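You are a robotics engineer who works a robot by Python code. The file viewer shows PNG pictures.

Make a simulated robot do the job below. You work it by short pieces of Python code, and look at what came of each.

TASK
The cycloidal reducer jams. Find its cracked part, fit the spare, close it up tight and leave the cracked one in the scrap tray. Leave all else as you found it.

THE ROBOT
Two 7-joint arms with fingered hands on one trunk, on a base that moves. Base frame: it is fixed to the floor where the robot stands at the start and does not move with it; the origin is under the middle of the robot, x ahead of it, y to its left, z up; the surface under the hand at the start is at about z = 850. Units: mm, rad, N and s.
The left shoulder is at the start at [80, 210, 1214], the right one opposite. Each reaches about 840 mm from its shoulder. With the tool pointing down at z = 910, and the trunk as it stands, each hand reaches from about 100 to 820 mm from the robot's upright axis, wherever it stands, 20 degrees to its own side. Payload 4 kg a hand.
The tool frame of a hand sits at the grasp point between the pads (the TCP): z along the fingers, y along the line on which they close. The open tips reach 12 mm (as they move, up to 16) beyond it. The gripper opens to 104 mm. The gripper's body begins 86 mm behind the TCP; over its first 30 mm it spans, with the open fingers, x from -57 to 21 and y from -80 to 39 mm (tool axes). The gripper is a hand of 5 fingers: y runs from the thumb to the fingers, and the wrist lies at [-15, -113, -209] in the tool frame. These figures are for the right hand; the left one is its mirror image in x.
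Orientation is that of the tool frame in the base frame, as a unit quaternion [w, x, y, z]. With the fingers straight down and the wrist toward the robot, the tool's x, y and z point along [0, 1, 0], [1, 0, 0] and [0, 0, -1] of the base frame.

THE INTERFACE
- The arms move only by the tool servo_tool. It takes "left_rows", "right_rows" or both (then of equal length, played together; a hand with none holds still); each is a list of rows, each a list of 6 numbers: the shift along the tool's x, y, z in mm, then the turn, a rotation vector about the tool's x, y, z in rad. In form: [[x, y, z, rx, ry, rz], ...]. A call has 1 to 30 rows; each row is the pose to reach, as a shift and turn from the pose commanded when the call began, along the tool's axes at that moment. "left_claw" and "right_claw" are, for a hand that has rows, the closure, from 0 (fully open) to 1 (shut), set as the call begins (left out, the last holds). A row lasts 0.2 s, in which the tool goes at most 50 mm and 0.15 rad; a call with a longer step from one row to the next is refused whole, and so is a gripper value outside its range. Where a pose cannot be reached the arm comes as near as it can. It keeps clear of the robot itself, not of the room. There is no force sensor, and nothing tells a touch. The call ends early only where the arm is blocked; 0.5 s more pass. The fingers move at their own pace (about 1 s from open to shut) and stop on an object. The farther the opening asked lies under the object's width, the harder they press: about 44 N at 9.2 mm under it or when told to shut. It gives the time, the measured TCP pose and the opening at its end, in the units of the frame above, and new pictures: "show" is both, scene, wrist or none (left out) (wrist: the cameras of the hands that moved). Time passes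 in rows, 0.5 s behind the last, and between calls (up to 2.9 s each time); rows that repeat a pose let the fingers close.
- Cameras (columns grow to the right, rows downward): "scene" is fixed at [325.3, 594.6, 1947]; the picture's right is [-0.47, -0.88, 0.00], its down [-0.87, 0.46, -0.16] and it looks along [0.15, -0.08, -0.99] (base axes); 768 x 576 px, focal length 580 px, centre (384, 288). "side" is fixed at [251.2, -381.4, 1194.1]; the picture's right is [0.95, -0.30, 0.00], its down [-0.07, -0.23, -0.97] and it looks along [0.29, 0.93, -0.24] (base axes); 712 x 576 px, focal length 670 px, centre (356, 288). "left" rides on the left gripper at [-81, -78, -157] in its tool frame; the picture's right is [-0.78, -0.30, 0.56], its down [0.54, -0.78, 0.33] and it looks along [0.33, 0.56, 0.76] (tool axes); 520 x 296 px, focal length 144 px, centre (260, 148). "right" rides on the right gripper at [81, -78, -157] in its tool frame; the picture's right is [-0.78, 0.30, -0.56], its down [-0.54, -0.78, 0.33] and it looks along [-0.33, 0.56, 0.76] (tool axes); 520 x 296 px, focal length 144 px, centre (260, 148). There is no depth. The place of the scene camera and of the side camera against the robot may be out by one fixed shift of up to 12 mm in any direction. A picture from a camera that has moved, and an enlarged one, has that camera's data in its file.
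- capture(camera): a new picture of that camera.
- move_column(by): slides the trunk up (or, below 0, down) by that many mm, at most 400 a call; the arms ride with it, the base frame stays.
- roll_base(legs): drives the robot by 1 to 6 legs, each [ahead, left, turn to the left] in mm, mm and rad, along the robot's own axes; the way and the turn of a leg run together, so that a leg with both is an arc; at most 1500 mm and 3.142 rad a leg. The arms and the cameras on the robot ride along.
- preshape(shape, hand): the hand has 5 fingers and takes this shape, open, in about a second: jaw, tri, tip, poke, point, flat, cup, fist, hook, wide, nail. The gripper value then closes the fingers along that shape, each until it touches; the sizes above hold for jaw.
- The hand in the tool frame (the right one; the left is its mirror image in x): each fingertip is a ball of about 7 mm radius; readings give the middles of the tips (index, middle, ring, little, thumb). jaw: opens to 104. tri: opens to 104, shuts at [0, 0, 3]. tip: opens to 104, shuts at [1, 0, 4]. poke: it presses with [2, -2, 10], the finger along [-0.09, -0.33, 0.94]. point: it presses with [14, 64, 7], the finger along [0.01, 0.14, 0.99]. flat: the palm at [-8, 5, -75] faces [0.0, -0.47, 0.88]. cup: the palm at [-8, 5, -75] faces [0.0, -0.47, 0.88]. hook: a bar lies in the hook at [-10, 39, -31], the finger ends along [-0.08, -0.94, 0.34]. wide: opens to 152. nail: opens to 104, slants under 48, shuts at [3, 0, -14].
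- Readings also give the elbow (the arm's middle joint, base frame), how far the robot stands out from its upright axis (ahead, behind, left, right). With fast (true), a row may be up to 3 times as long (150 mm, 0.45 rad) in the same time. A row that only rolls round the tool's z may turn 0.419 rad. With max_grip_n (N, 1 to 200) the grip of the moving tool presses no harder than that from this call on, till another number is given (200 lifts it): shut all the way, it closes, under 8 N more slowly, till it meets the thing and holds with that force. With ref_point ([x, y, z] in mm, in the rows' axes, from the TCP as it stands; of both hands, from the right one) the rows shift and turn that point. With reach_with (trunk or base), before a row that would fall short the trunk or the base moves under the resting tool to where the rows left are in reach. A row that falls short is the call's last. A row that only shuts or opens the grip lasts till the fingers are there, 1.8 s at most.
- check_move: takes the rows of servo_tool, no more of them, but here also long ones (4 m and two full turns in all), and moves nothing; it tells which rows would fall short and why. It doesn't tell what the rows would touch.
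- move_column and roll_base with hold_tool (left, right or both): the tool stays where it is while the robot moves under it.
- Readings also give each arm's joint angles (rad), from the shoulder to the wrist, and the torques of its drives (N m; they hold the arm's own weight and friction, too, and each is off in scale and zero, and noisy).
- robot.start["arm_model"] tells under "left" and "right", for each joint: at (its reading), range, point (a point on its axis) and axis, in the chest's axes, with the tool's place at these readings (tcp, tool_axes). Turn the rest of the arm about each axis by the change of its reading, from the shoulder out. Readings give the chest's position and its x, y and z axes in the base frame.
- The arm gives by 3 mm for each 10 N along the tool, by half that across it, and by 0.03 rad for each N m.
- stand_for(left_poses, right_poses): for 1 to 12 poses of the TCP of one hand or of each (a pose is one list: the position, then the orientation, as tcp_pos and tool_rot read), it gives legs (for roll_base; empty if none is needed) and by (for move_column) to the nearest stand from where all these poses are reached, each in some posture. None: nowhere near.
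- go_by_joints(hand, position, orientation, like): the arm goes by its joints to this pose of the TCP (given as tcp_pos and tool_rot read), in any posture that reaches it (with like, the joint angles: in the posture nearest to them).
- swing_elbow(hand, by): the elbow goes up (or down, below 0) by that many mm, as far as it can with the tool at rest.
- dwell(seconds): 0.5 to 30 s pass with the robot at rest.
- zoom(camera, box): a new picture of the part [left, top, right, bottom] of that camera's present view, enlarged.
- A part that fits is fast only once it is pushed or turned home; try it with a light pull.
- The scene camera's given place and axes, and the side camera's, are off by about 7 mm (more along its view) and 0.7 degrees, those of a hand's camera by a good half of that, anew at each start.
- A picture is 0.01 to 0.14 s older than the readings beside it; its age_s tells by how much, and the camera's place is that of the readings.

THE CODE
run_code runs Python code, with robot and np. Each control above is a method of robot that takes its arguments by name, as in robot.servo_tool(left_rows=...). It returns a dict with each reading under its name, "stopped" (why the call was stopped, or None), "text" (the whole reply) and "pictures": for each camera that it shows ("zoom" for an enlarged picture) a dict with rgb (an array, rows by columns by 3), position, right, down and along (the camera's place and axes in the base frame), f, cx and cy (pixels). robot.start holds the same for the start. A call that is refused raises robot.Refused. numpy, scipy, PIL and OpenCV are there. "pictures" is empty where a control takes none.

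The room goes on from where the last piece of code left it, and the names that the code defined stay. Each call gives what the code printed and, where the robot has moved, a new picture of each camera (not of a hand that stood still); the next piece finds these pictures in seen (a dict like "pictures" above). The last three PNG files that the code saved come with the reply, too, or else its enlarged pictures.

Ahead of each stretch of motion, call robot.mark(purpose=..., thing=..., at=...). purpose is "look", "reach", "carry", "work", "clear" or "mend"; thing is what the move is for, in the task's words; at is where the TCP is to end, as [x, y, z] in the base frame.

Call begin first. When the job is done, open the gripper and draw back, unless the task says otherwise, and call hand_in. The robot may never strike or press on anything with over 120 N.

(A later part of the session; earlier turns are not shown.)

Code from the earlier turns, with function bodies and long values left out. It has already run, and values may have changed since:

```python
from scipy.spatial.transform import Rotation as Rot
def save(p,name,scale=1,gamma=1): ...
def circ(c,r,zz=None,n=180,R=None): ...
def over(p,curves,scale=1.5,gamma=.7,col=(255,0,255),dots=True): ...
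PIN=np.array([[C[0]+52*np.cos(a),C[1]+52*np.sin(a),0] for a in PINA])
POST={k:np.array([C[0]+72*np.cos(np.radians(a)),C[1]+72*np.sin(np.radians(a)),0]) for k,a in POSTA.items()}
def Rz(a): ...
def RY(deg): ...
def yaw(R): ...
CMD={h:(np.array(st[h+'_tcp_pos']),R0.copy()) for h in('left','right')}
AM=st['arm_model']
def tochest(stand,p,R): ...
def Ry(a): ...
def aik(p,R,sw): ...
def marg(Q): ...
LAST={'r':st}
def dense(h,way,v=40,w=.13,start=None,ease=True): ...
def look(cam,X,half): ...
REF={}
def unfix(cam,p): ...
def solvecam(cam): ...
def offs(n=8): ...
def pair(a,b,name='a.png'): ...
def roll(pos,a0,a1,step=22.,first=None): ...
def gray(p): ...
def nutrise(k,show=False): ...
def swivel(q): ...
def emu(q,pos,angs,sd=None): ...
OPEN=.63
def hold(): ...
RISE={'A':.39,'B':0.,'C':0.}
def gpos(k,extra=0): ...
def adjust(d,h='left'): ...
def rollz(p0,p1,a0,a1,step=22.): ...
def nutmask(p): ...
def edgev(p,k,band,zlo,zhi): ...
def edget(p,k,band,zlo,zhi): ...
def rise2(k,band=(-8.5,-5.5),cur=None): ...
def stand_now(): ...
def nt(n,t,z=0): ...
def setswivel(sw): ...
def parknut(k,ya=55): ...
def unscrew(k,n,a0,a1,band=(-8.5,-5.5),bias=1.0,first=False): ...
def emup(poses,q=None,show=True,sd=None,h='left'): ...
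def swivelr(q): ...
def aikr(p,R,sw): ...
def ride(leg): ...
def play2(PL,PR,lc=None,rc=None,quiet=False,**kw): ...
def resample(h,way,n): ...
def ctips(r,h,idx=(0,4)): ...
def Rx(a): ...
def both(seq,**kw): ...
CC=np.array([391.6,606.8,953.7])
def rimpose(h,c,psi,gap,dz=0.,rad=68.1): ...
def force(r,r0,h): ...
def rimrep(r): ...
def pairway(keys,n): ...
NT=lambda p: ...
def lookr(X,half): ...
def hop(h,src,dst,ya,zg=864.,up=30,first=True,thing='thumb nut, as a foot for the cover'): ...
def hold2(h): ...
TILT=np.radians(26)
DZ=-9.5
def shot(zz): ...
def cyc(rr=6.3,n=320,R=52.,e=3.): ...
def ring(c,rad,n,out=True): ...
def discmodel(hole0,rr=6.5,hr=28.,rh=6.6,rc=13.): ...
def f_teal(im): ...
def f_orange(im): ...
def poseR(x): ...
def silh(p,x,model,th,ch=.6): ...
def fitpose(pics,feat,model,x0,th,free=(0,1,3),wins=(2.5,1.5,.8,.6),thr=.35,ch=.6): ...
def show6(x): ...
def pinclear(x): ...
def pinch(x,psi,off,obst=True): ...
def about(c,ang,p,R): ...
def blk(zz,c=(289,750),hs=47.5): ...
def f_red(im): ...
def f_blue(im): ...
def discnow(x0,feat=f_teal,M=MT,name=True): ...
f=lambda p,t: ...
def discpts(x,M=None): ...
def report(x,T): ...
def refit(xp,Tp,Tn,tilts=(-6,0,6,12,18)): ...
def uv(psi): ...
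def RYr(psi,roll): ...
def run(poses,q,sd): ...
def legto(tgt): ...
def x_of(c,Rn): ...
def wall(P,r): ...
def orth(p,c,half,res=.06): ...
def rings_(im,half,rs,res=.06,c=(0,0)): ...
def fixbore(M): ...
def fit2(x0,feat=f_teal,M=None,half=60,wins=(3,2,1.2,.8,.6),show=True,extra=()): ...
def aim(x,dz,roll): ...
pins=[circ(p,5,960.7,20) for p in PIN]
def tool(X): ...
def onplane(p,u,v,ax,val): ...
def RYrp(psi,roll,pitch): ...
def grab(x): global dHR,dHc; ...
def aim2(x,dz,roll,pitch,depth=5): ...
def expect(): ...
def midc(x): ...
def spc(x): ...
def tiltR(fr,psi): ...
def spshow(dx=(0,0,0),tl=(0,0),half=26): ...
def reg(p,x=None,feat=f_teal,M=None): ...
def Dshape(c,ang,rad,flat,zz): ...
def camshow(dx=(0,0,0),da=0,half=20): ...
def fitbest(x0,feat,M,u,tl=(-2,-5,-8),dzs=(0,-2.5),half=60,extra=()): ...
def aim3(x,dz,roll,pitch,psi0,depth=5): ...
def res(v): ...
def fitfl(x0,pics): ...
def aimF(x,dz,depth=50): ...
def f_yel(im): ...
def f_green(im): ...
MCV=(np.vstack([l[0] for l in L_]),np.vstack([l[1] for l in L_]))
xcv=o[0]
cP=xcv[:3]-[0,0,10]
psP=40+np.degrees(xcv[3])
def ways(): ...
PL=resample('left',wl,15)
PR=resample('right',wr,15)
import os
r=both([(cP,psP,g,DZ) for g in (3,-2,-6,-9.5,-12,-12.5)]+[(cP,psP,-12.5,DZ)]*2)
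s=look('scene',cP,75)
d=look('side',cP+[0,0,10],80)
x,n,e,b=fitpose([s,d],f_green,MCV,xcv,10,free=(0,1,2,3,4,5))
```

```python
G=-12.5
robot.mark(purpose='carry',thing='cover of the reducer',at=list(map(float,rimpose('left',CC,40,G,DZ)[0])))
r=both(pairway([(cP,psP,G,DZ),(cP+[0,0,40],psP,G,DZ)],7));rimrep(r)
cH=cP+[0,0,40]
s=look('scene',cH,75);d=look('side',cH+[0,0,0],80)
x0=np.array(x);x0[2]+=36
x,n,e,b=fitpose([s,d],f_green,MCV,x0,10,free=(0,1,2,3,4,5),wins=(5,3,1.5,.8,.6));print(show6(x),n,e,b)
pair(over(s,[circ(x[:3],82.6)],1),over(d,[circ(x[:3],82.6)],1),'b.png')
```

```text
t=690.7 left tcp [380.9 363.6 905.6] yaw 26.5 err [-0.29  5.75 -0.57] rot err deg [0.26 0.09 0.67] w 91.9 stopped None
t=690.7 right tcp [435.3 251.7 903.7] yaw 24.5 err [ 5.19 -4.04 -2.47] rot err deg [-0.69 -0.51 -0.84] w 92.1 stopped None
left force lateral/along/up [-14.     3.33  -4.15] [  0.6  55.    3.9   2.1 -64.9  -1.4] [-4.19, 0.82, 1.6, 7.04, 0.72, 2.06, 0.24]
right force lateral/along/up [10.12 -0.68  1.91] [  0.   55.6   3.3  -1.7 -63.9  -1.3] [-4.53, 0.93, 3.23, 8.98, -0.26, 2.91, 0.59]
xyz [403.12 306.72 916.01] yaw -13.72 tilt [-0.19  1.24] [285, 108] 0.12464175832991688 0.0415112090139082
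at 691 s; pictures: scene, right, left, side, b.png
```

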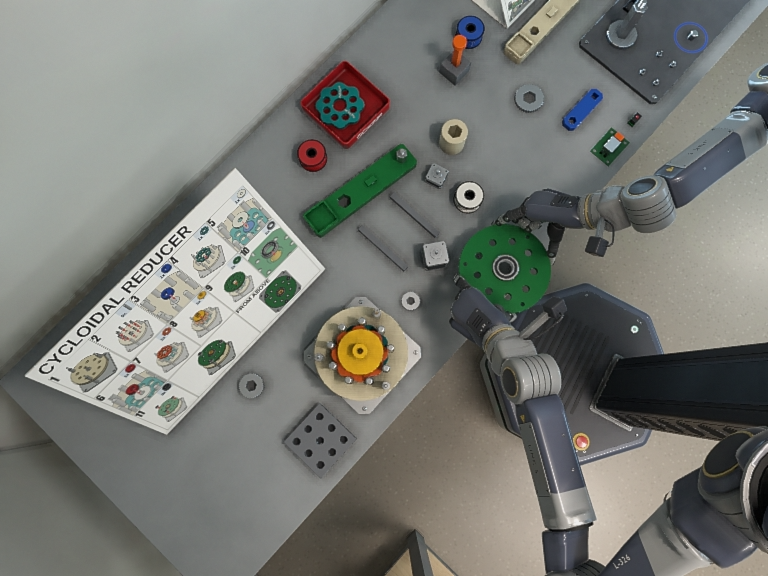

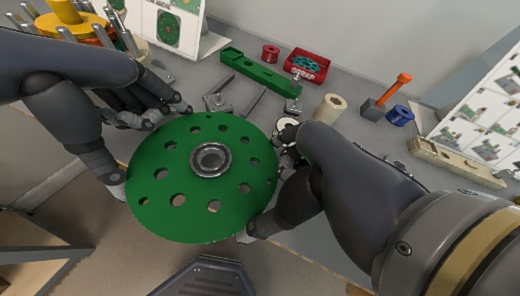

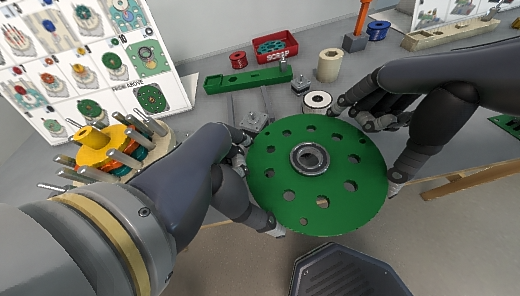

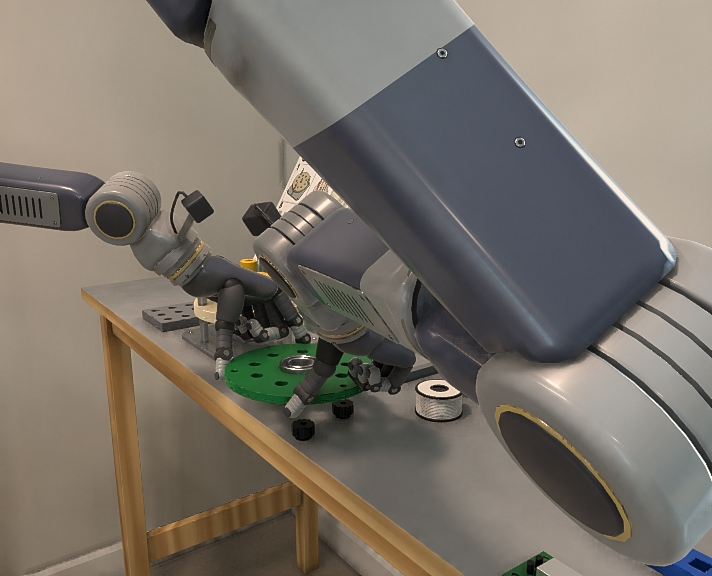

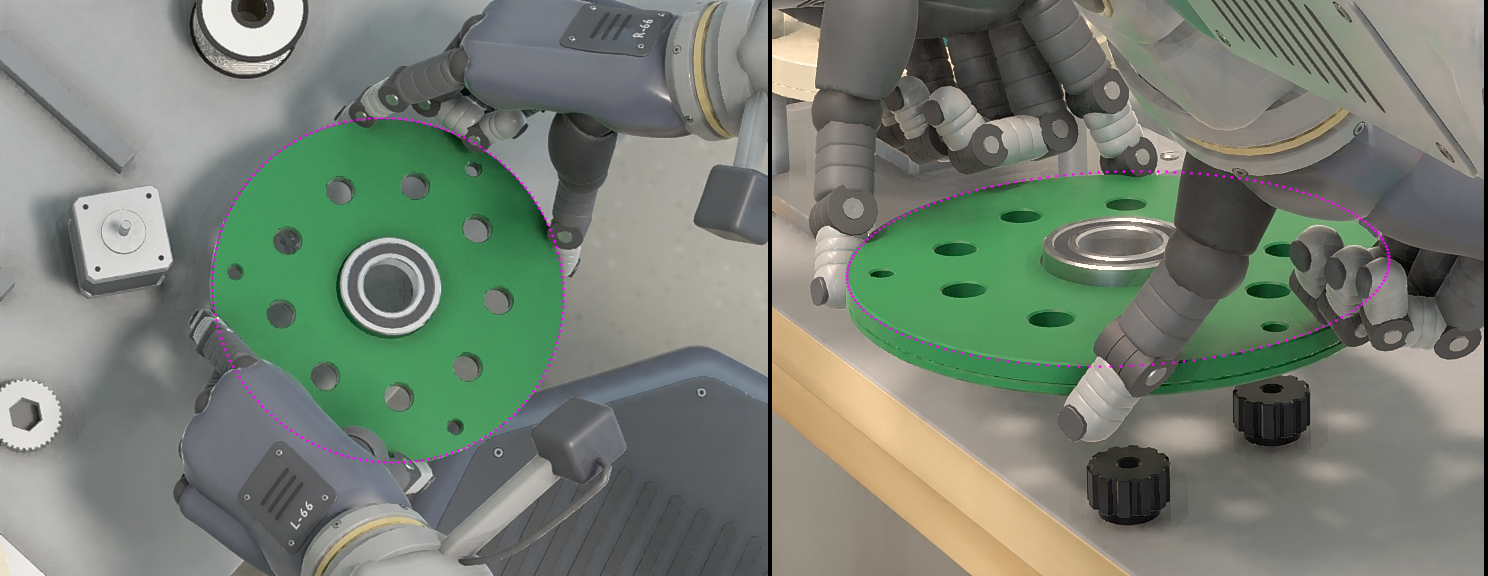

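```python
r=robot.dwell(seconds=1.0);LAST['r']=r;rimrep(r)
s=look('scene',cH,75);d=look('side',cH+[0,0,0],80)
x,n,e,b=fitpose([s,d],f_green,MCV,x,10,free=(0,1,2,3,4,5));print(show6(x),n,e,b)
keys=[(cH,psP,G,DZ),(cP+[0,0,75],psP,G,DZ),(np.array([cP[0]-3,cP[1]+50,995]),psP+3,G,DZ),(CC+[2,-50,50],38,G,DZ),(CC+[0,0,40],40,G,DZ)]
seq=pairway(keys,24)
emup([rimpose('left',*a) for a in seq]);emup([rimpose('right',*a) for a in seq],q=r['right_joint angles'],h='right')
for a in seq: print(a[0].round(),round(a[1],1))
```

```text
left force lateral/along/up [-13.52   3.22  -3.52] [  0.6  55.    3.9   1.8 -64.5  -0.6] [-4.13, 1.32, 1.77, 6.99, 0.78, 2.2, 0.2]
right force lateral/along/up [10.53 -1.7   1.51] [  0.   55.6   3.3  -1.7 -63.9  -1.3] [-4.95, 0.44, 2.7, 9.12, -0.1, 2.89, 0.62]
xyz [402.66 306.06 915.7 ] yaw -13.80 tilt [-0.17  1.28] [284, 110] 0.11757926403396153 0.04069763251683016
left rows 24 ok True min margin 0.46 (j3 row 0) min|q6| 0.62 end [ 1.34  1.27 -1.72  1.45  1.56 -0.65  0.29] sw 84 elbow [ -79.  555. 1220.]
right rows 24 ok True min margin 0.39 (j3 row 0) min|q6| 0.91 end [-0.22  1.09 -1.21  0.99  0.56 -0.91  1.3 ] sw 0 elbow [ 461.  114. 1160.]
[405. 306. 910.] 25.6
[405. 306. 914.] 25.6
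[405. 306. 920.] 25.6
[405. 306. 927.] 25.6
[405. 306. 938.] 25.6
[404. 313. 949.] 26.0
[404. 324. 961.] 26.7
[403. 338. 975.] 27.5
[402. 353. 991.] 28.4
[401. 376. 996.] 29.5
[400. 402. 997.] 30.7
[399. 429. 998.] 32.0
[398. 455. 999.] 33.2
[ 397.  481. 1000.] 34.5
[ 396.  506. 1001.] 35.6
[ 395.  528. 1002.] 36.6
[ 394.  547. 1003.] 37.5
[ 393.  564. 1002.] 38.3
[ 393.  577. 1000.] 38.8
[392. 587. 998.] 39.2
[392. 594. 996.] 39.5
[392. 600. 995.] 39.7
[392. 604. 994.] 39.9
[392. 607. 994.] 40.0
at 694 s; pictures: scene, left, side, 691_zoom.png, 692_zoom.png
```

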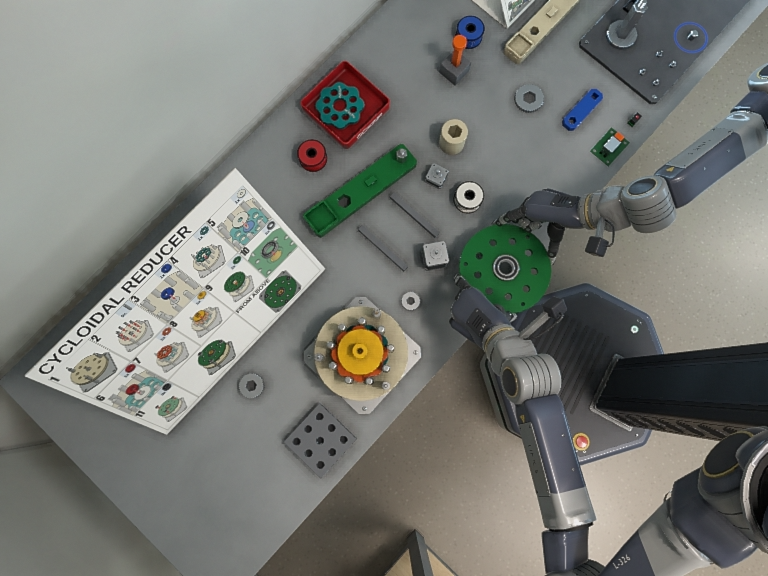

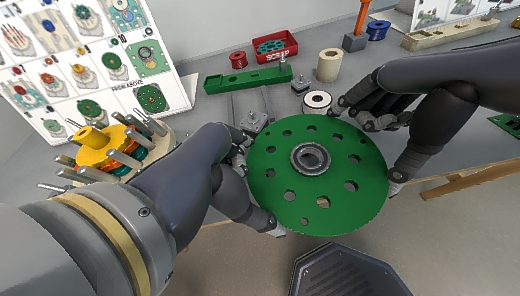

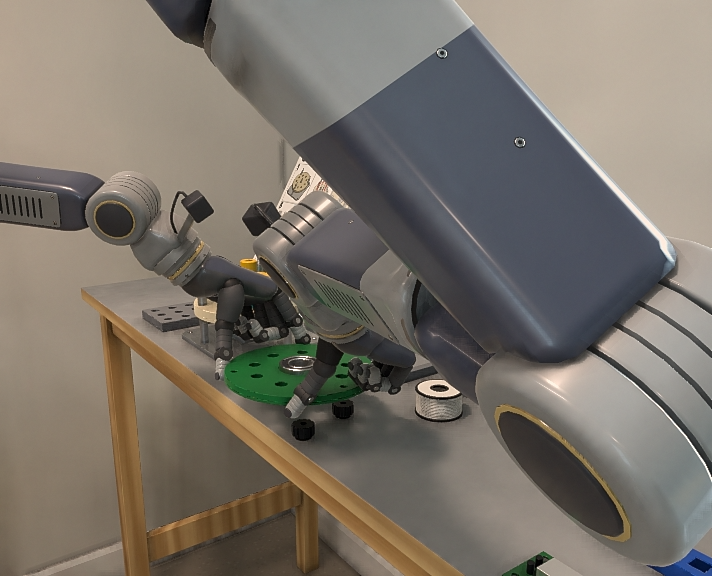

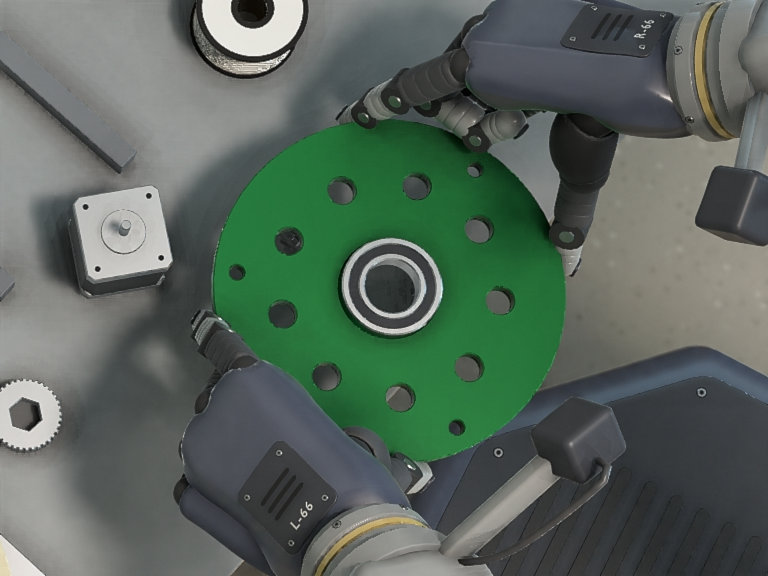

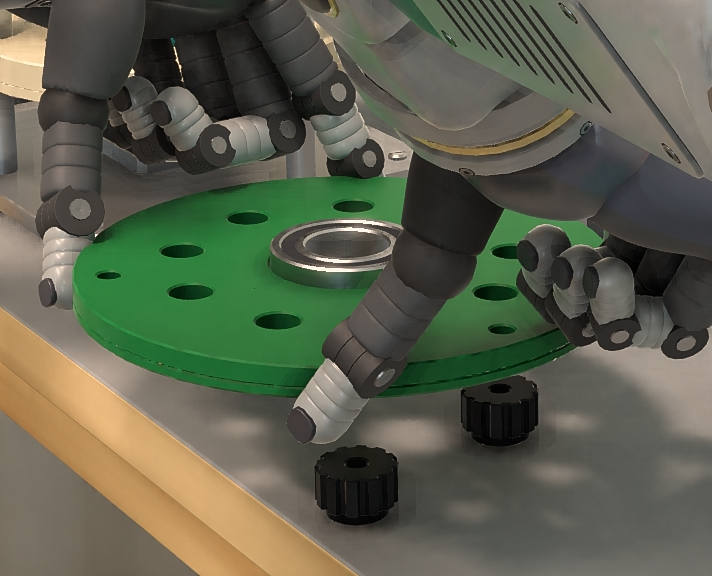

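```python
off=x[:3]-(cH+[0,0,10]);offR=Rz(np.radians(14))@off;print(off,offR)
cT=CC+[0,0,32]-offR*[1,1,0];pT=psP-np.degrees(x[3])
keys=[(cH,psP,G,DZ),(cP+[0,0,75],psP,G,DZ),(np.array([cP[0]-3,cP[1]+50,995]),psP+3,G,DZ),(CC+[2,-40,50],38,G,DZ),(cT+[0,-6,9],pT,G,DZ),(cT,pT,G,DZ)]
r=both(pairway(keys,22));PSI=pT;rimrep(r)
def fitcov(x0,wins=(4,2.5,1.5,.8,.6),name='b.png'):
    s=look('scene',x0[:3],62);d=look('side',x0[:3]+[0,0,-5],70)
    x,n,e,b=fitpose([s,d],f_green,MCV,x0,10,free=(0,1,2,3,4,5),wins=wins);print(show6(x),n,round(e,2),round(b,2))
    cv=[circ(x[:3],82.6,R=poseR(x))]
    pair(over(s,cv,1),over(d,cv,1),name);return x,s,d
x,s,d=fitcov(np.array([*(CC+[0,0,41]),0,0,0.02]))
```

```text
[-2.2  -0.36 -1.09] [-2.05 -0.89 -1.09]
t=701.2 left tcp [354.  658.2 983.9] yaw 40.3 err [-4.39  6.22 -1.18] rot err deg [ 0.16 -0.06  0.62] w 92.6 stopped None
t=701.2 right tcp [434.7 561.9 982.9] yaw 38.4 err [ 4.44 -2.6  -2.18] rot err deg [-0.61 -0.18 -0.72] w 95.5 stopped None
left force lateral/along/up [-4.68 -0.37  7.8 ] [ -0.5  54.6   3.6   3.2 -64.4  -0.9] [-5.56, 11.29, 5.99, 5.22, 1.53, 0.81, 0.26]
right force lateral/along/up [ 6.73  1.59 13.01] [ -0.1  52.9   3.2  -4.3 -65.1  -1.5] [-6.03, 16.12, 5.58, 7.3, 0.38, 2.8, 0.71]
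xyz [389.88 605.29 994.16] yaw 0.17 tilt [0.42 1.1 ] [375, 112] 0.18 0.14
at 702 s; pictures: scene, right, left, side, b.png
```

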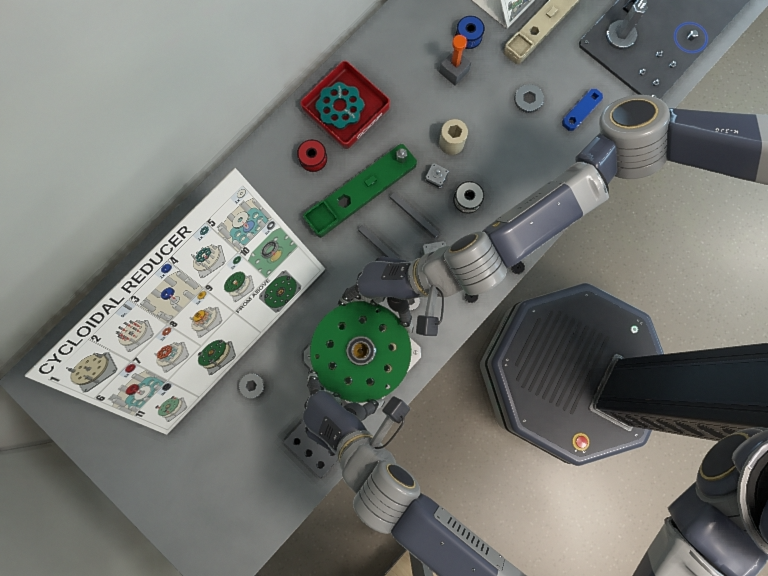

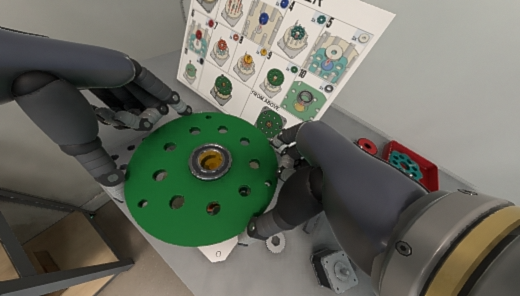

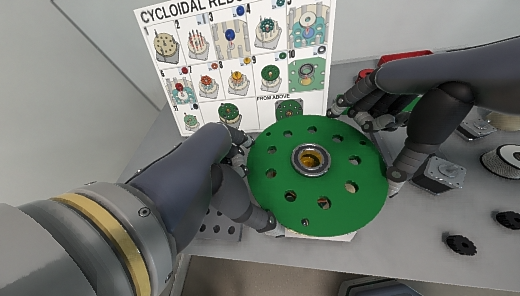

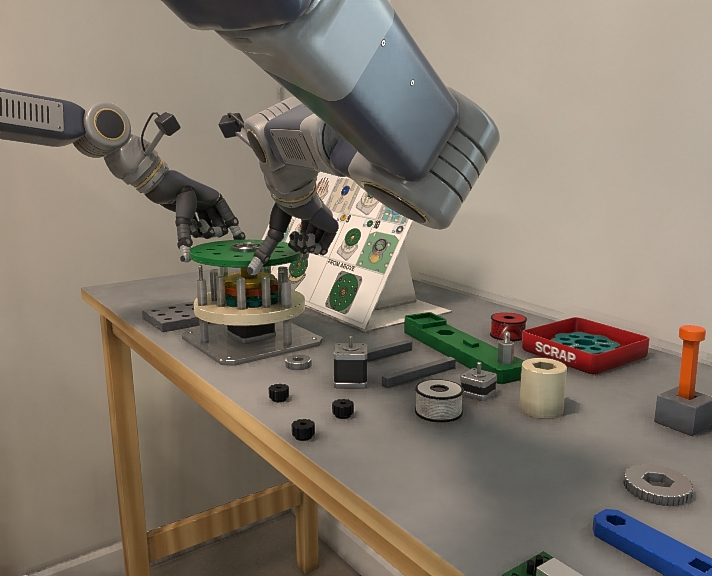

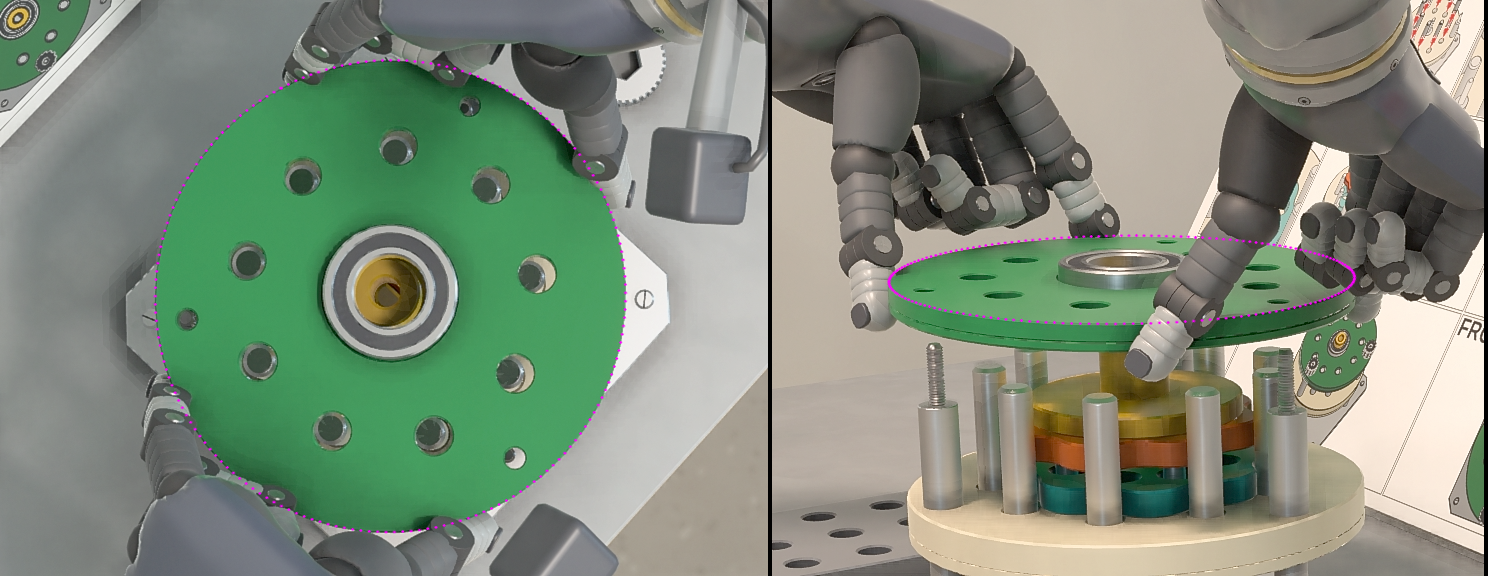

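```python
def rigid(x,tgt,n,level=1.,extra=0):
    """move both hands as one so that the cover, now at pose x, comes to top centre tgt, level, yaw 0"""
    rv=-Rot.from_matrix(poseR(x)).as_rotvec()*level;c=x[:3];out={}
    s=np.linspace(0,1,n+1)[1:];s=s-np.sin(2*np.pi*s)/(2*np.pi)*.6
    for h in('left','right'):
        p,R=CMD[h];out[h]=[(c+Rot.from_rotvec(rv*k).apply(p-c)+(np.array(tgt)-c)*k,Rot.from_rotvec(rv*k).as_matrix()@R) for k in s]
        out[h]+=out[h][-1:]*extra
    return play2(out['left'],out['right'],quiet=True)
r=rigid(x,[391.9,607.0,988.5],3)
x,s,d=fitcov(np.array([391.9,607,988.5,0,0,0.]));print(np.array(r['left_fingertips'])[[0,4]].ravel(),np.array(r['right_fingertips'])[[0,4]].ravel())
```

```text
xyz [391.56 607.4  988.23] yaw 0.12 tilt [ 0.19 -0.06] [381, 114] 0.19 0.14
[ -0.5  54.6   3.6   3.2 -63.8  -1.8] [  1.1  52.3   3.9  -4.2 -63.7  -1.5]
at 705 s; pictures: scene, right, left, side, b.png
```

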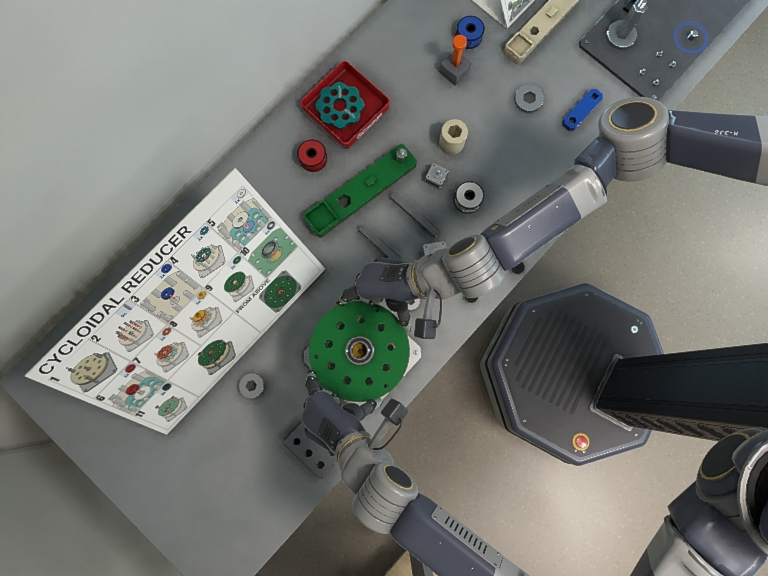

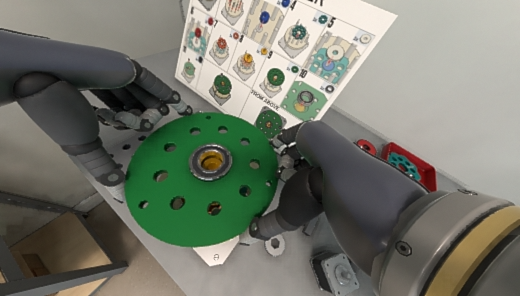

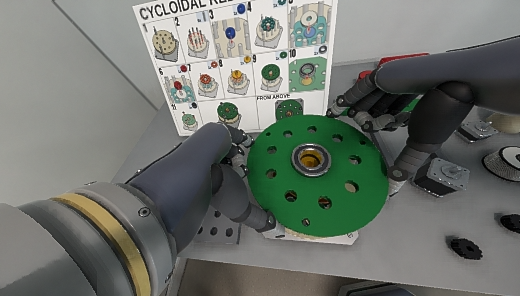

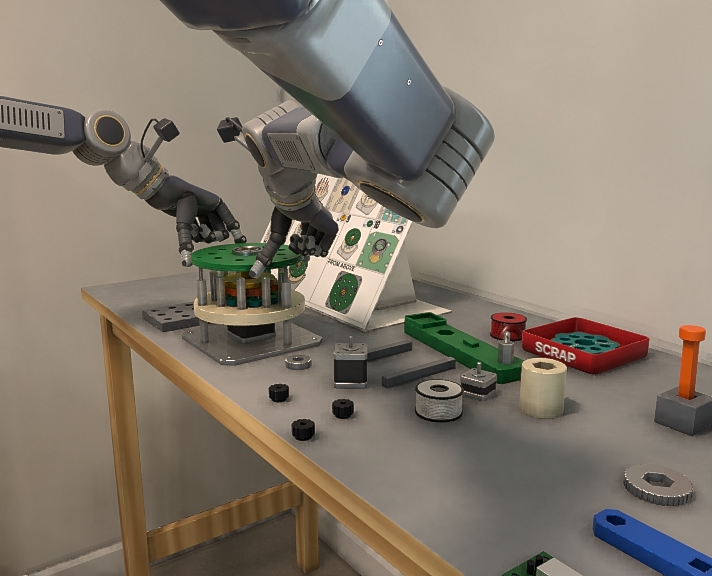

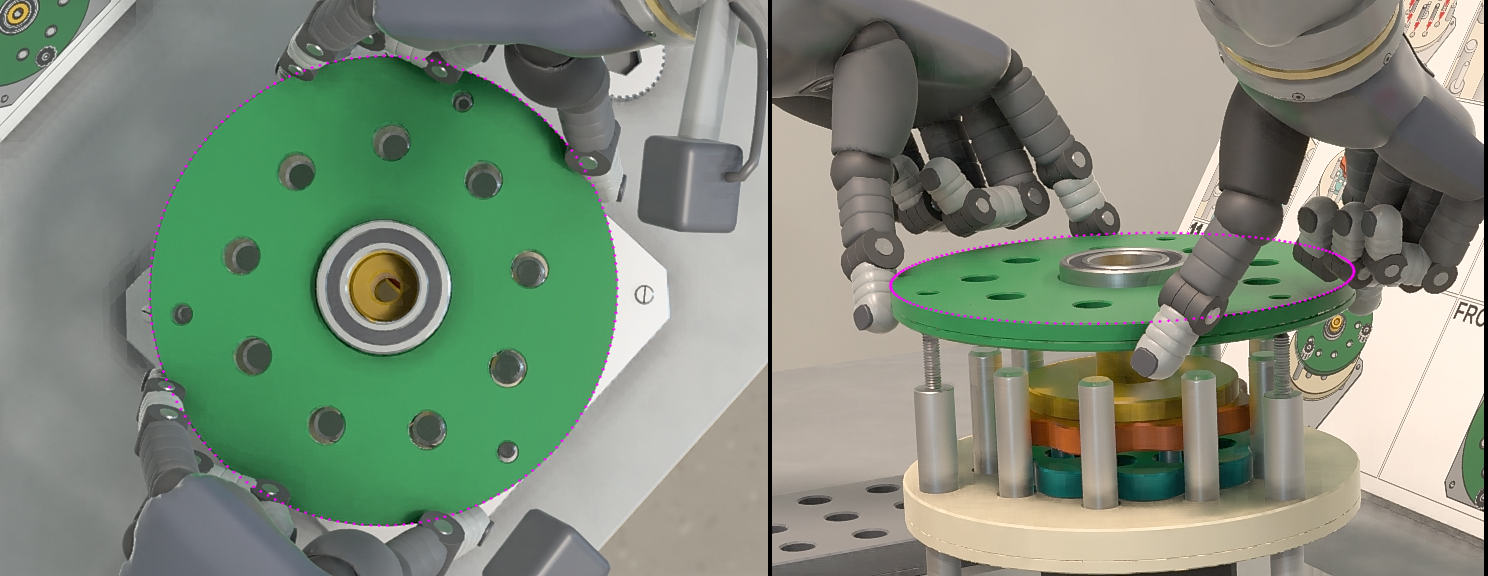

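```python
r=rigid(x,[391.8,606.9,973.5],6)
x,s,d=fitcov(np.array([391.8,606.9,973.5,0,0,0.]));print(np.array(r['left_fingertips'])[[0,4]].ravel(),np.array(r['right_fingertips'])[[0,4]].ravel())
```

```text
xyz [392.5  607.15 969.75] yaw -0.12 tilt [ 1.96 -1.79] [283, 118] 0.19 0.05
[ -0.3  54.9   3.7   3.5 -60.8  -0.4] [  0.2  54.4   3.7  -3.7 -61.1  -0.5]
at 709 s; pictures: scene, right, left, side, b.png
```

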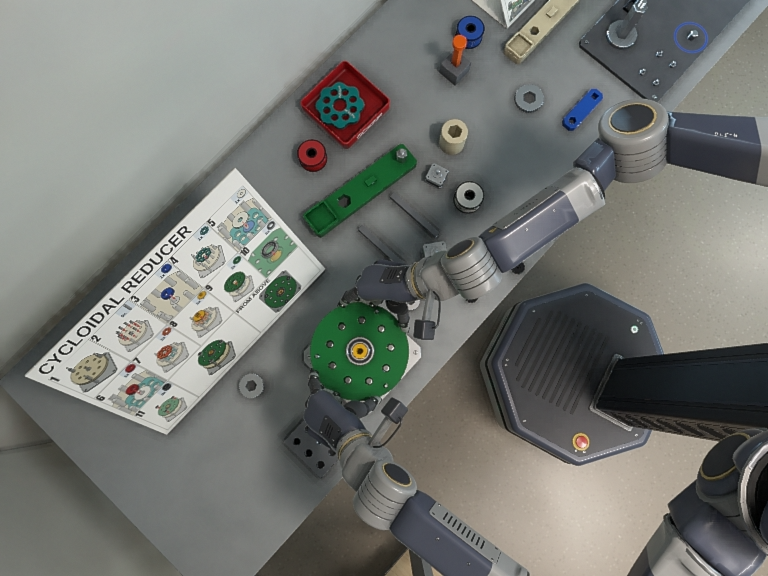

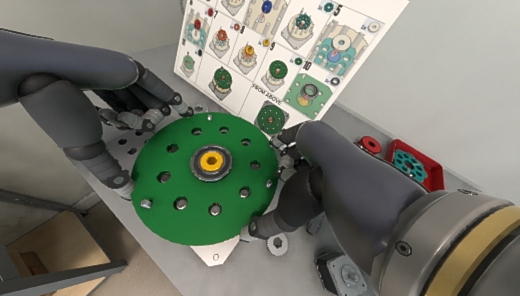

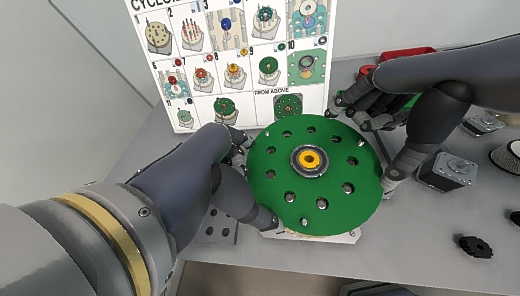

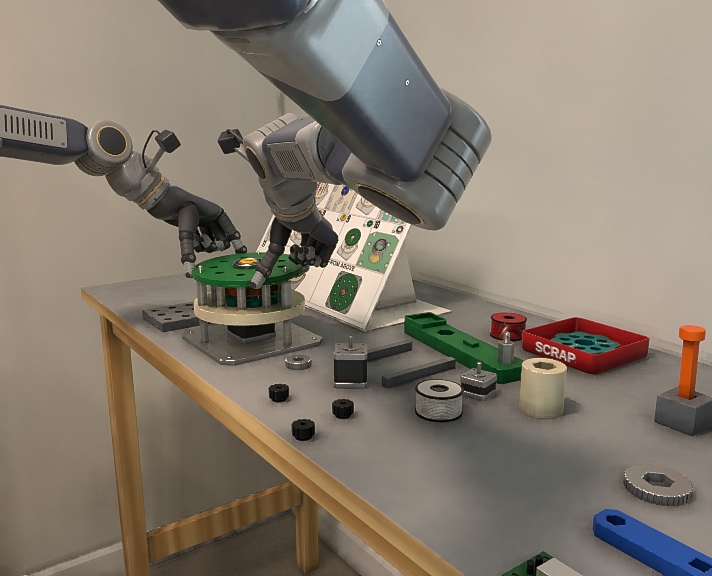

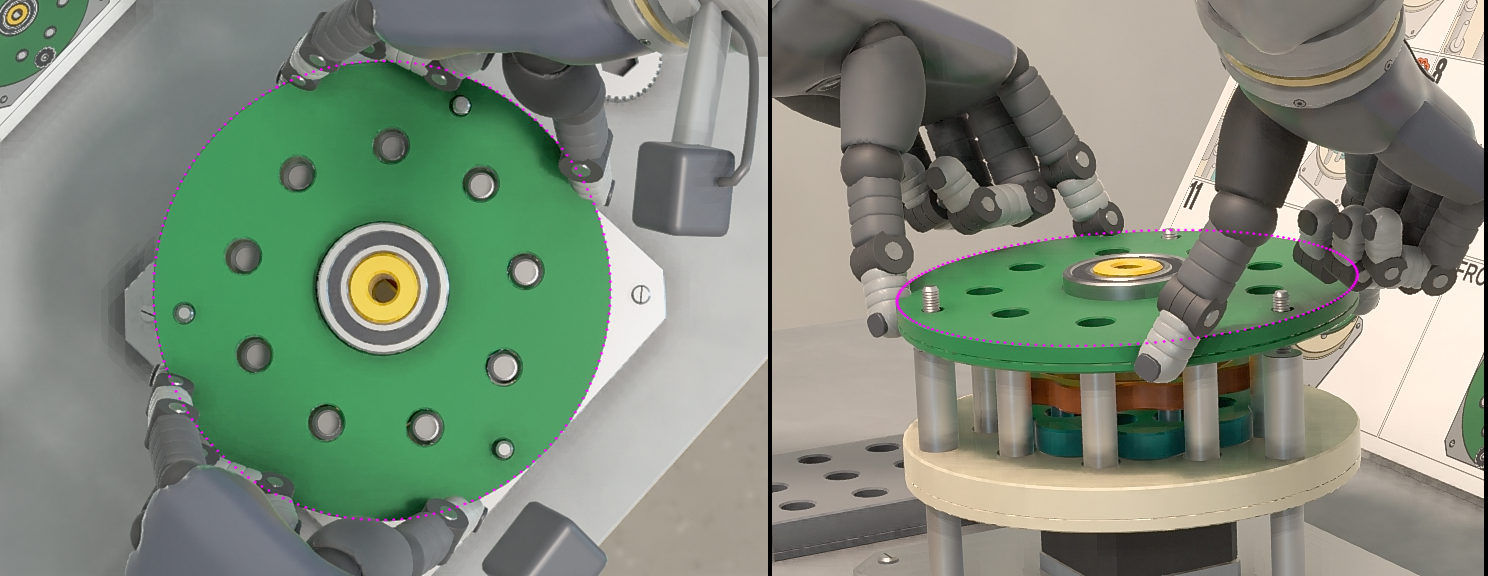

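```python
r=rigid(x,[391.8,606.9,962.7],4,level=.7)
x,s,d=fitcov(np.array([391.8,606.9,964,0,0,0.]));print(np.array(r['left_fingertips'])[[0,4]].ravel(),np.array(r['right_fingertips'])[[0,4]].ravel())
```

```text
xyz [393.15 606.56 963.9 ] yaw -0.09 tilt [0.23 0.02] [275, 141] 0.17 0.03
[ -0.3  54.9   3.7   1.5 -60.4   0.7] [  0.8  54.4   3.5   2.2 -60.9   0.2]
at 713 s; pictures: scene, right, side, b.png
```

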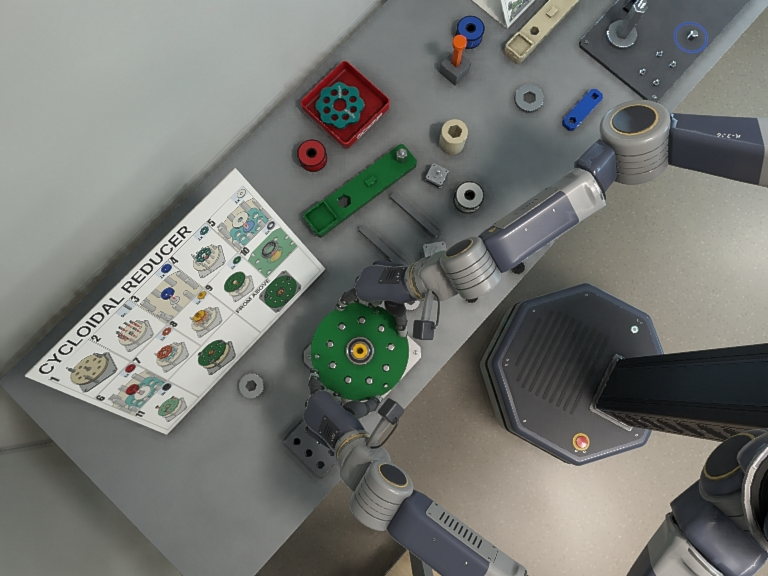

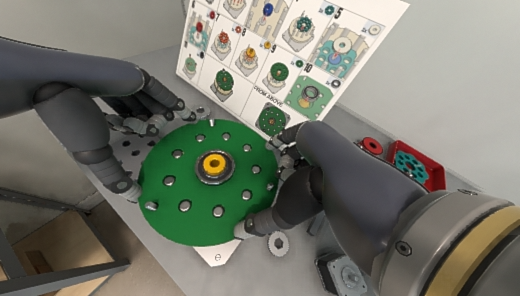

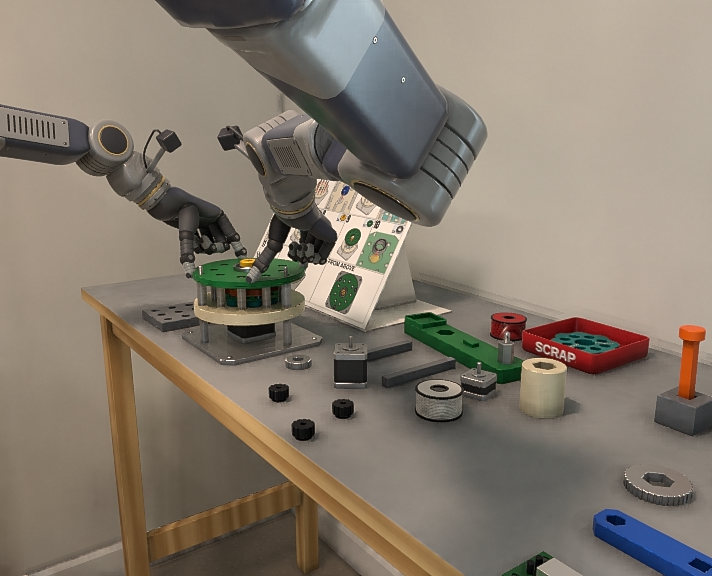

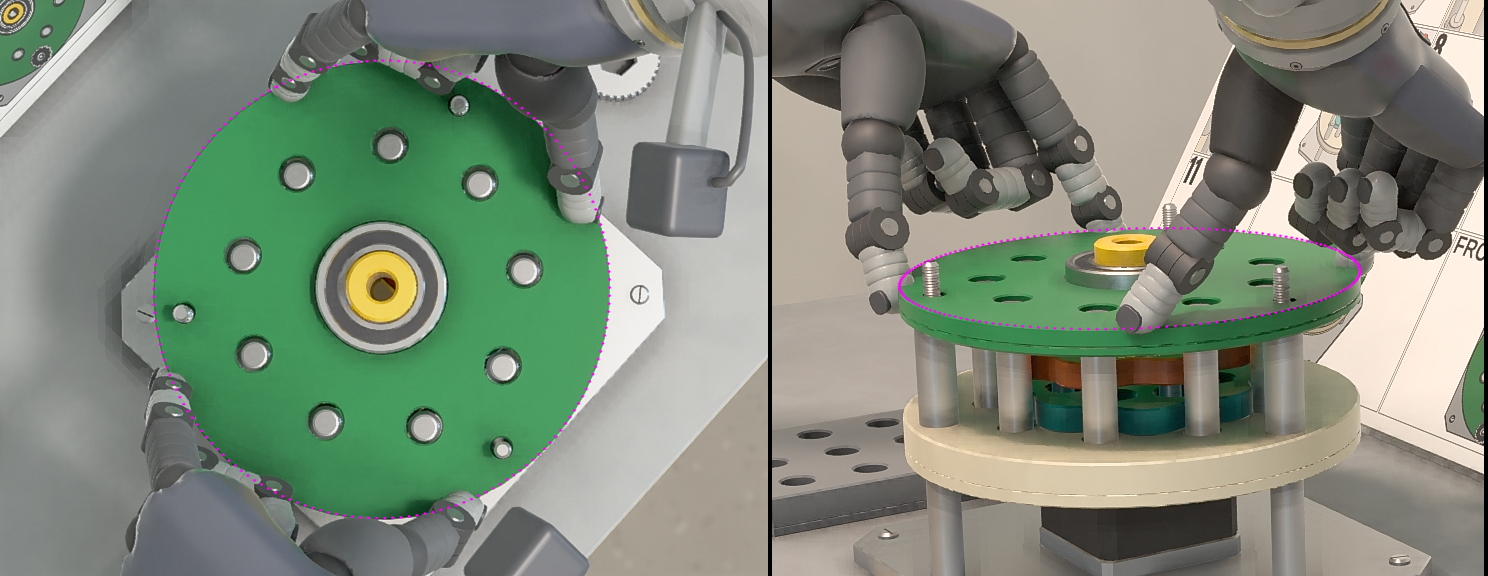

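```python
NUT={'C':np.array([390.7,375.2,0]),'A':np.array([452.,308,0]),'B':np.array([396.,271,0])}
def nutov(c,z0=850,R=None): return [circ(c,12,z0+16.8,36),circ(c,3,z0+16.8,12),circ(c,8.5,z0,24)]
d=look('side',np.array([415,315,860.]),40);s=look('scene',np.array([415,315,860.]),45)
cv=sum([nutov(c) for c in NUT.values()],[])
pair(over(s,cv,1,gamma=.5),over(d,cv,1,gamma=.5),'n.png')
print(CMD['left'][0],CMD['right'][0],yaw(CMD['left'][1]),yaw(CMD['right'][1]),OPEN,RISE)
```

```text
[360.14 652.79 956.16] [431.74 565.13 958.93] 39.48594893636989 38.9600060984702 0.63 {'A': 6.5, 'B': 5.2, 'C': 5.2}
at 715 s; pictures: n.png
```

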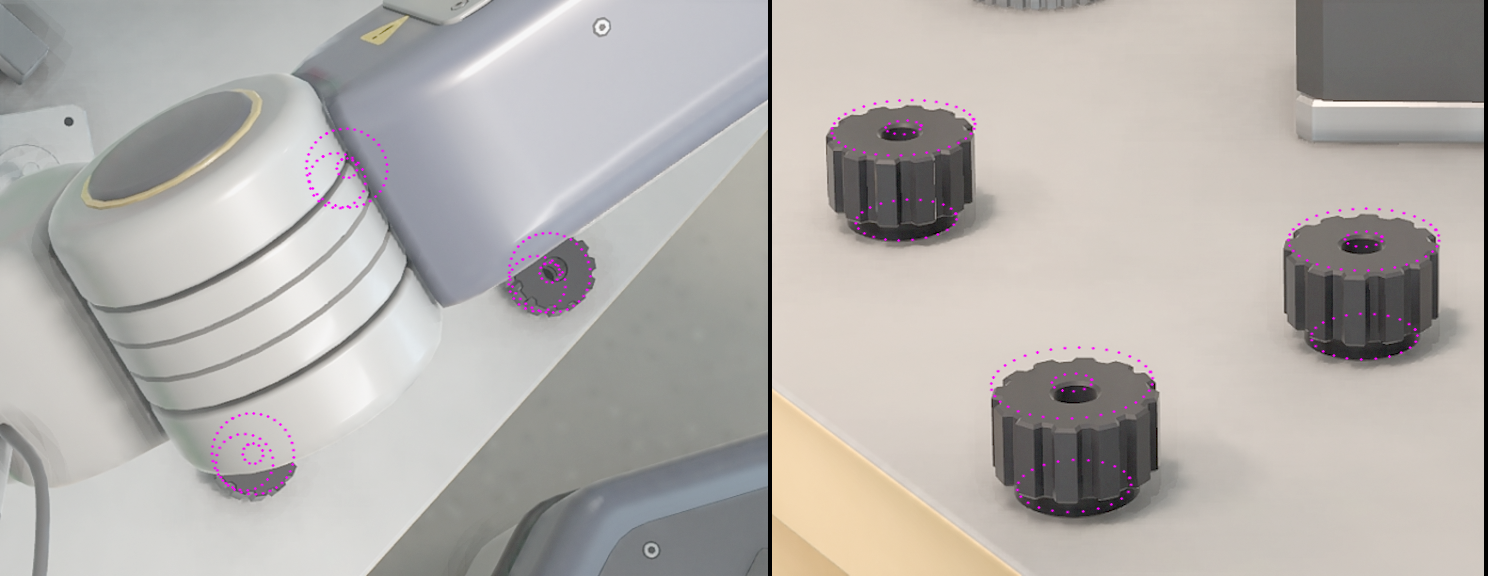

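```python
NUT={'C':np.array([390.0,375.0,0]),'A':np.array([451.5,307.5,0]),'B':np.array([395.8,270.0,0])}
pL,RL=CMD['left'];pR,RR=CMD['right'];ux=RY(39.3)[:,0]
wl=[(pL+ux*14+[0,0,5],RL),(pL+ux*20+[0,0,30],RL),(pL+ux*10+[0,-20,70],RY(42)@Ry(-TILT*.6)),(np.array([380,470,1015.]),RY(52)),(NUT['C']+[-2,12,950],RY(60)),(NUT['C']+[0,0,910],RY(60))]
wr=[(pR-ux*14+[0,0,6],RR),(pR-ux*22+[0,0,32],RR),(pR-ux*50+[0,-40,85],RY(37)@Ry(TILT*.8)),(np.array([530,260,1120.]),RY(30)@Ry(TILT*.4)),(np.array([575,40,1190.]),RY(25))]
PL=dense('left',wl[:2],v=[7,16],ease=False);PR=dense('right',wr[:2],v=[7,16],ease=False);print(len(PL),len(PR))
def resample2(h,way,n,start):
    L=[start]+dense(h,way,v=2,w=.0065,ease=False,start=start)
    k=np.r_[.6,np.ones(n-2),.45];idx=np.round(np.cumsum(k)/k.sum()*(len(L)-1)).astype(int);return [L[i] for i in idx]
PL+=resample2('left',wl[2:],16,wl[1]);PR+=resample2('right',wr[2:],16,wr[1])
q=emup(PL);emup(PR,q=LAST['r']['right_joint angles'],h='right')
print(max(np.linalg.norm(a[0]-b[0]) for a,b in zip(PR,PR[1:])),[int(np.linalg.norm(a[0]-b[0])) for a,b in zip(PL,PR)])
for k,a0,a1 in(('C',150,-52),):
    st=(NUT[k]+[0,0,864],RY(60));q1=emup(dense('left',[st],start=PL[-1]),q)
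    w=dense('left',[(NUT[k]+[0,0,900],RY(60)),(NUT[k]*.8+POST[k]*.2+[0,0,1010],RY(90)),(POST[k]+[0,0,1010],RY(a0)),(POST[k]+[0,0,982],RY(a0))],start=st);q2=emup(w,q1)
    for i in range(3):
        q2=emup(roll(POST[k]+[0,0,981],a0,a1),q2);q2=emup(roll(POST[k]+[0,0,981],a1,a0),q2)
```

```text
4 4
left rows 20 ok True min margin 0.35 (j6 row 17) min|q6| 0.67 end [ 0.43  1.13 -1.98  1.8   0.46 -1.61  2.07] sw 82 elbow [ 165.  533. 1185.]
right rows 20 ok True min margin 0.14 (j6 row 19) min|q6| 0.86 end [ 1.25  1.27 -0.9   2.19  1.14 -1.87  0.74] sw 0 elbow [ 474. -250. 1204.]
37.89441566716693 [125, 138, 147, 155, 164, 182, 202, 215, 228, 242, 256, 270, 285, 303, 328, 354, 382, 412, 455, 474]
left rows 2 ok True min margin 0.44 (j6 row 0) min|q6| 1.52 end [ 0.42  1.06 -2.06  1.69  0.38 -1.52  2.1 ] sw 83 elbow [ 164.  523. 1167.]
left rows 15 ok True min margin 0.00 (j6 row 5) min|q6| 1.57 end [ 0.21  1.33 -1.4   0.39  0.81 -1.82  2.2 ] sw 77 elbow [ 226.  509. 1232.]
left rows 11 ok True min margin 0.16 (j4 row 10) min|q6| 0.74 end [ 0.5   1.36 -1.41  0.19  2.   -1.56 -1.85] sw 79 elbow [ 156.  557. 1239.]
left rows 11 ok True min margin 0.23 (j6 row 10) min|q6| 0.68 end [ 0.21  1.38 -1.64  0.39  1.06 -1.78  2.23] sw 91 elbow [ 228.  513. 1250.]
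left rows 11 ok True min margin 0.16 (j4 row 10) min|q6| 0.61 end [ 0.5   1.37 -1.5   0.19  2.09 -1.55 -1.85] sw 85 elbow [ 156.  558. 1243.]
left rows 11 ok True min margin 0.28 (j6 row 10) min|q6| 0.57 end [ 0.2   1.43 -1.92  0.39  1.34 -1.72  2.25] sw 108 elbow [ 234.  512. 1272.]
left rows 11 ok True min margin 0.16 (j4 row 10) min|q6| 0.49 end [ 0.5   1.37 -1.58  0.19  2.17 -1.54 -1.86] sw 89 elbow [ 156.  558. 1247.]
left rows 11 ok True min margin 0.22 (j3 row 4) min|q6| 0.40 end [ 0.17  1.49 -2.22  0.39  1.64 -1.66  2.26] sw 125 elbow [ 244.  505. 1292.]
at 715 s; pictures: none, as the robot has not moved
```

```python
print(np.array(AM['left']['range']))
sd=stand_now();print(sd)
```

```text
[[-1.87  1.87]
 [-1.15  2.16]
 [-2.57  2.57]
 [ 0.03  2.57]
 [-2.86  2.86]
 [-2.01  2.01]
 [-3.    3.  ]]
(81.9, 73.7, np.float64(32.94507322002233), 90.40000000000009)
at 715 s; pictures: none, as the robot has not moved
```

```python
ys=np.arange(-170,200,5)
for k in 'ABC':
    for sw in(40,55,70,85):
        ok=[]
        for a in ys:
            Q,E=aik(*tochest(sd,POST[k]+[0,0,980],RY(a)),np.radians([sw]))
            if Q is None: ok.append('x');continue
            m=marg(Q[0]);good=[i for i in range(4) if Q[0,i,5]<0 and Q[0,i,1]>0]
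            mm=m[good[0]];ok.append('.' if mm<0 else '-' if mm<.1 else 's' if abs(Q[0,good[0],5])<.4 else '#')
        t=''.join(ok);i=[j for j,c in enumerate(t) if c in '#s'];print(k,sw,t,ys[i[0]],ys[i[-1]])
```

```text
A 40 .xxxxxxxxxxx----######################################---................x -90 95
A 55 .xxxxxxxxxxx--#########################################---...............x -100 100
A 70 .xxxxxxxxxxx-############################################----............x -105 110
A 85 .xxxxxxxxxxx#################################################---------...x -110 130
B 40 ..................--##################################--.................. -70 95
B 55 ...............--######################################--................. -85 100
B 70 ............---##########################################--............... -95 110
B 85 .......-----################################################-----......... -110 125
C 40 xxxxxxxxxxxxxxxxxxxxxxxx##########################################xxxxxxxx -50 155
C 55 xxxxxxxxxxxxxxxxxxxxxxxx##########################################xxxxxxxx -50 155
C 70 xxxxxxxxxxxxxxxxxxxxxxxx##########################################xxxxxxxx -50 155
C 85 xxxxxxxxxxxxxxxxxxxxxxxx##########################################xxxxxxxx -50 155
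at 715 s; pictures: none, as the robot has not moved
```

```python
robot.mark(purpose='clear',thing='cover of the reducer',at=list(map(float,PL[3][0])))
r=play2(PL[:4],PR[:4],quiet=True)
robot.mark(purpose='reach',thing='thumb nut of the reducer',at=list(map(float,NUT['C']+[0,0,864])))
r=play2(PL[4:],PR[4:])
r=robot.preshape(shape='tri',hand='left');LAST['r']=r;print(swivel(np.array(r['left_joint angles'])),r['left_joint angles'],r['left_fingertips'])
x,s,d=fitcov(np.array([391.8,606.9,964,0,0,0.]))
d=look('side',np.array([415,315,860.]),40);s=look('scene',np.array([415,315,860.]),45)
def nutov(c,z0=850): return [circ(c,12,z0+16.0,36),circ(c,3,z0+16.0,12),circ(c,8.5,z0,24)]
cv=sum([nutov(c) for c in NUT.values()],[])
pair(over(s,cv,1,gamma=.5),over(d,cv,1,gamma=.5),'n.png')
```

```text
t=720.9 left tcp [391.2 375.3 911.4] yaw 60.1 err [1.2 0.3 1.4] rot err deg [ 0.19 -0.17  0.09] w 96.9 stopped None
t=720.9 right tcp [ 573.6   40.8 1190.2] yaw 24.9 err [-1.4  0.8  0.2] rot err deg [-0.   -0.   -0.09] w 97.1 stopped None
81.64972158684306 [0.435, 1.122, -1.972, 1.812, 0.442, -1.628, 2.065] [[-8.3, 57.9, 3.8], [9.3, 54.3, 3.7], [23.9, -6.7, -56.7], [36.0, -7.5, -62.5], [-0.7, -59.5, 2.2]]
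xyz [392.32 606.24 963.21] yaw 0.14 tilt [0.28 0.67] [328, 84] 0.16 0.08
at 724 s; pictures: scene, right, left, side, b.png, n.png
```

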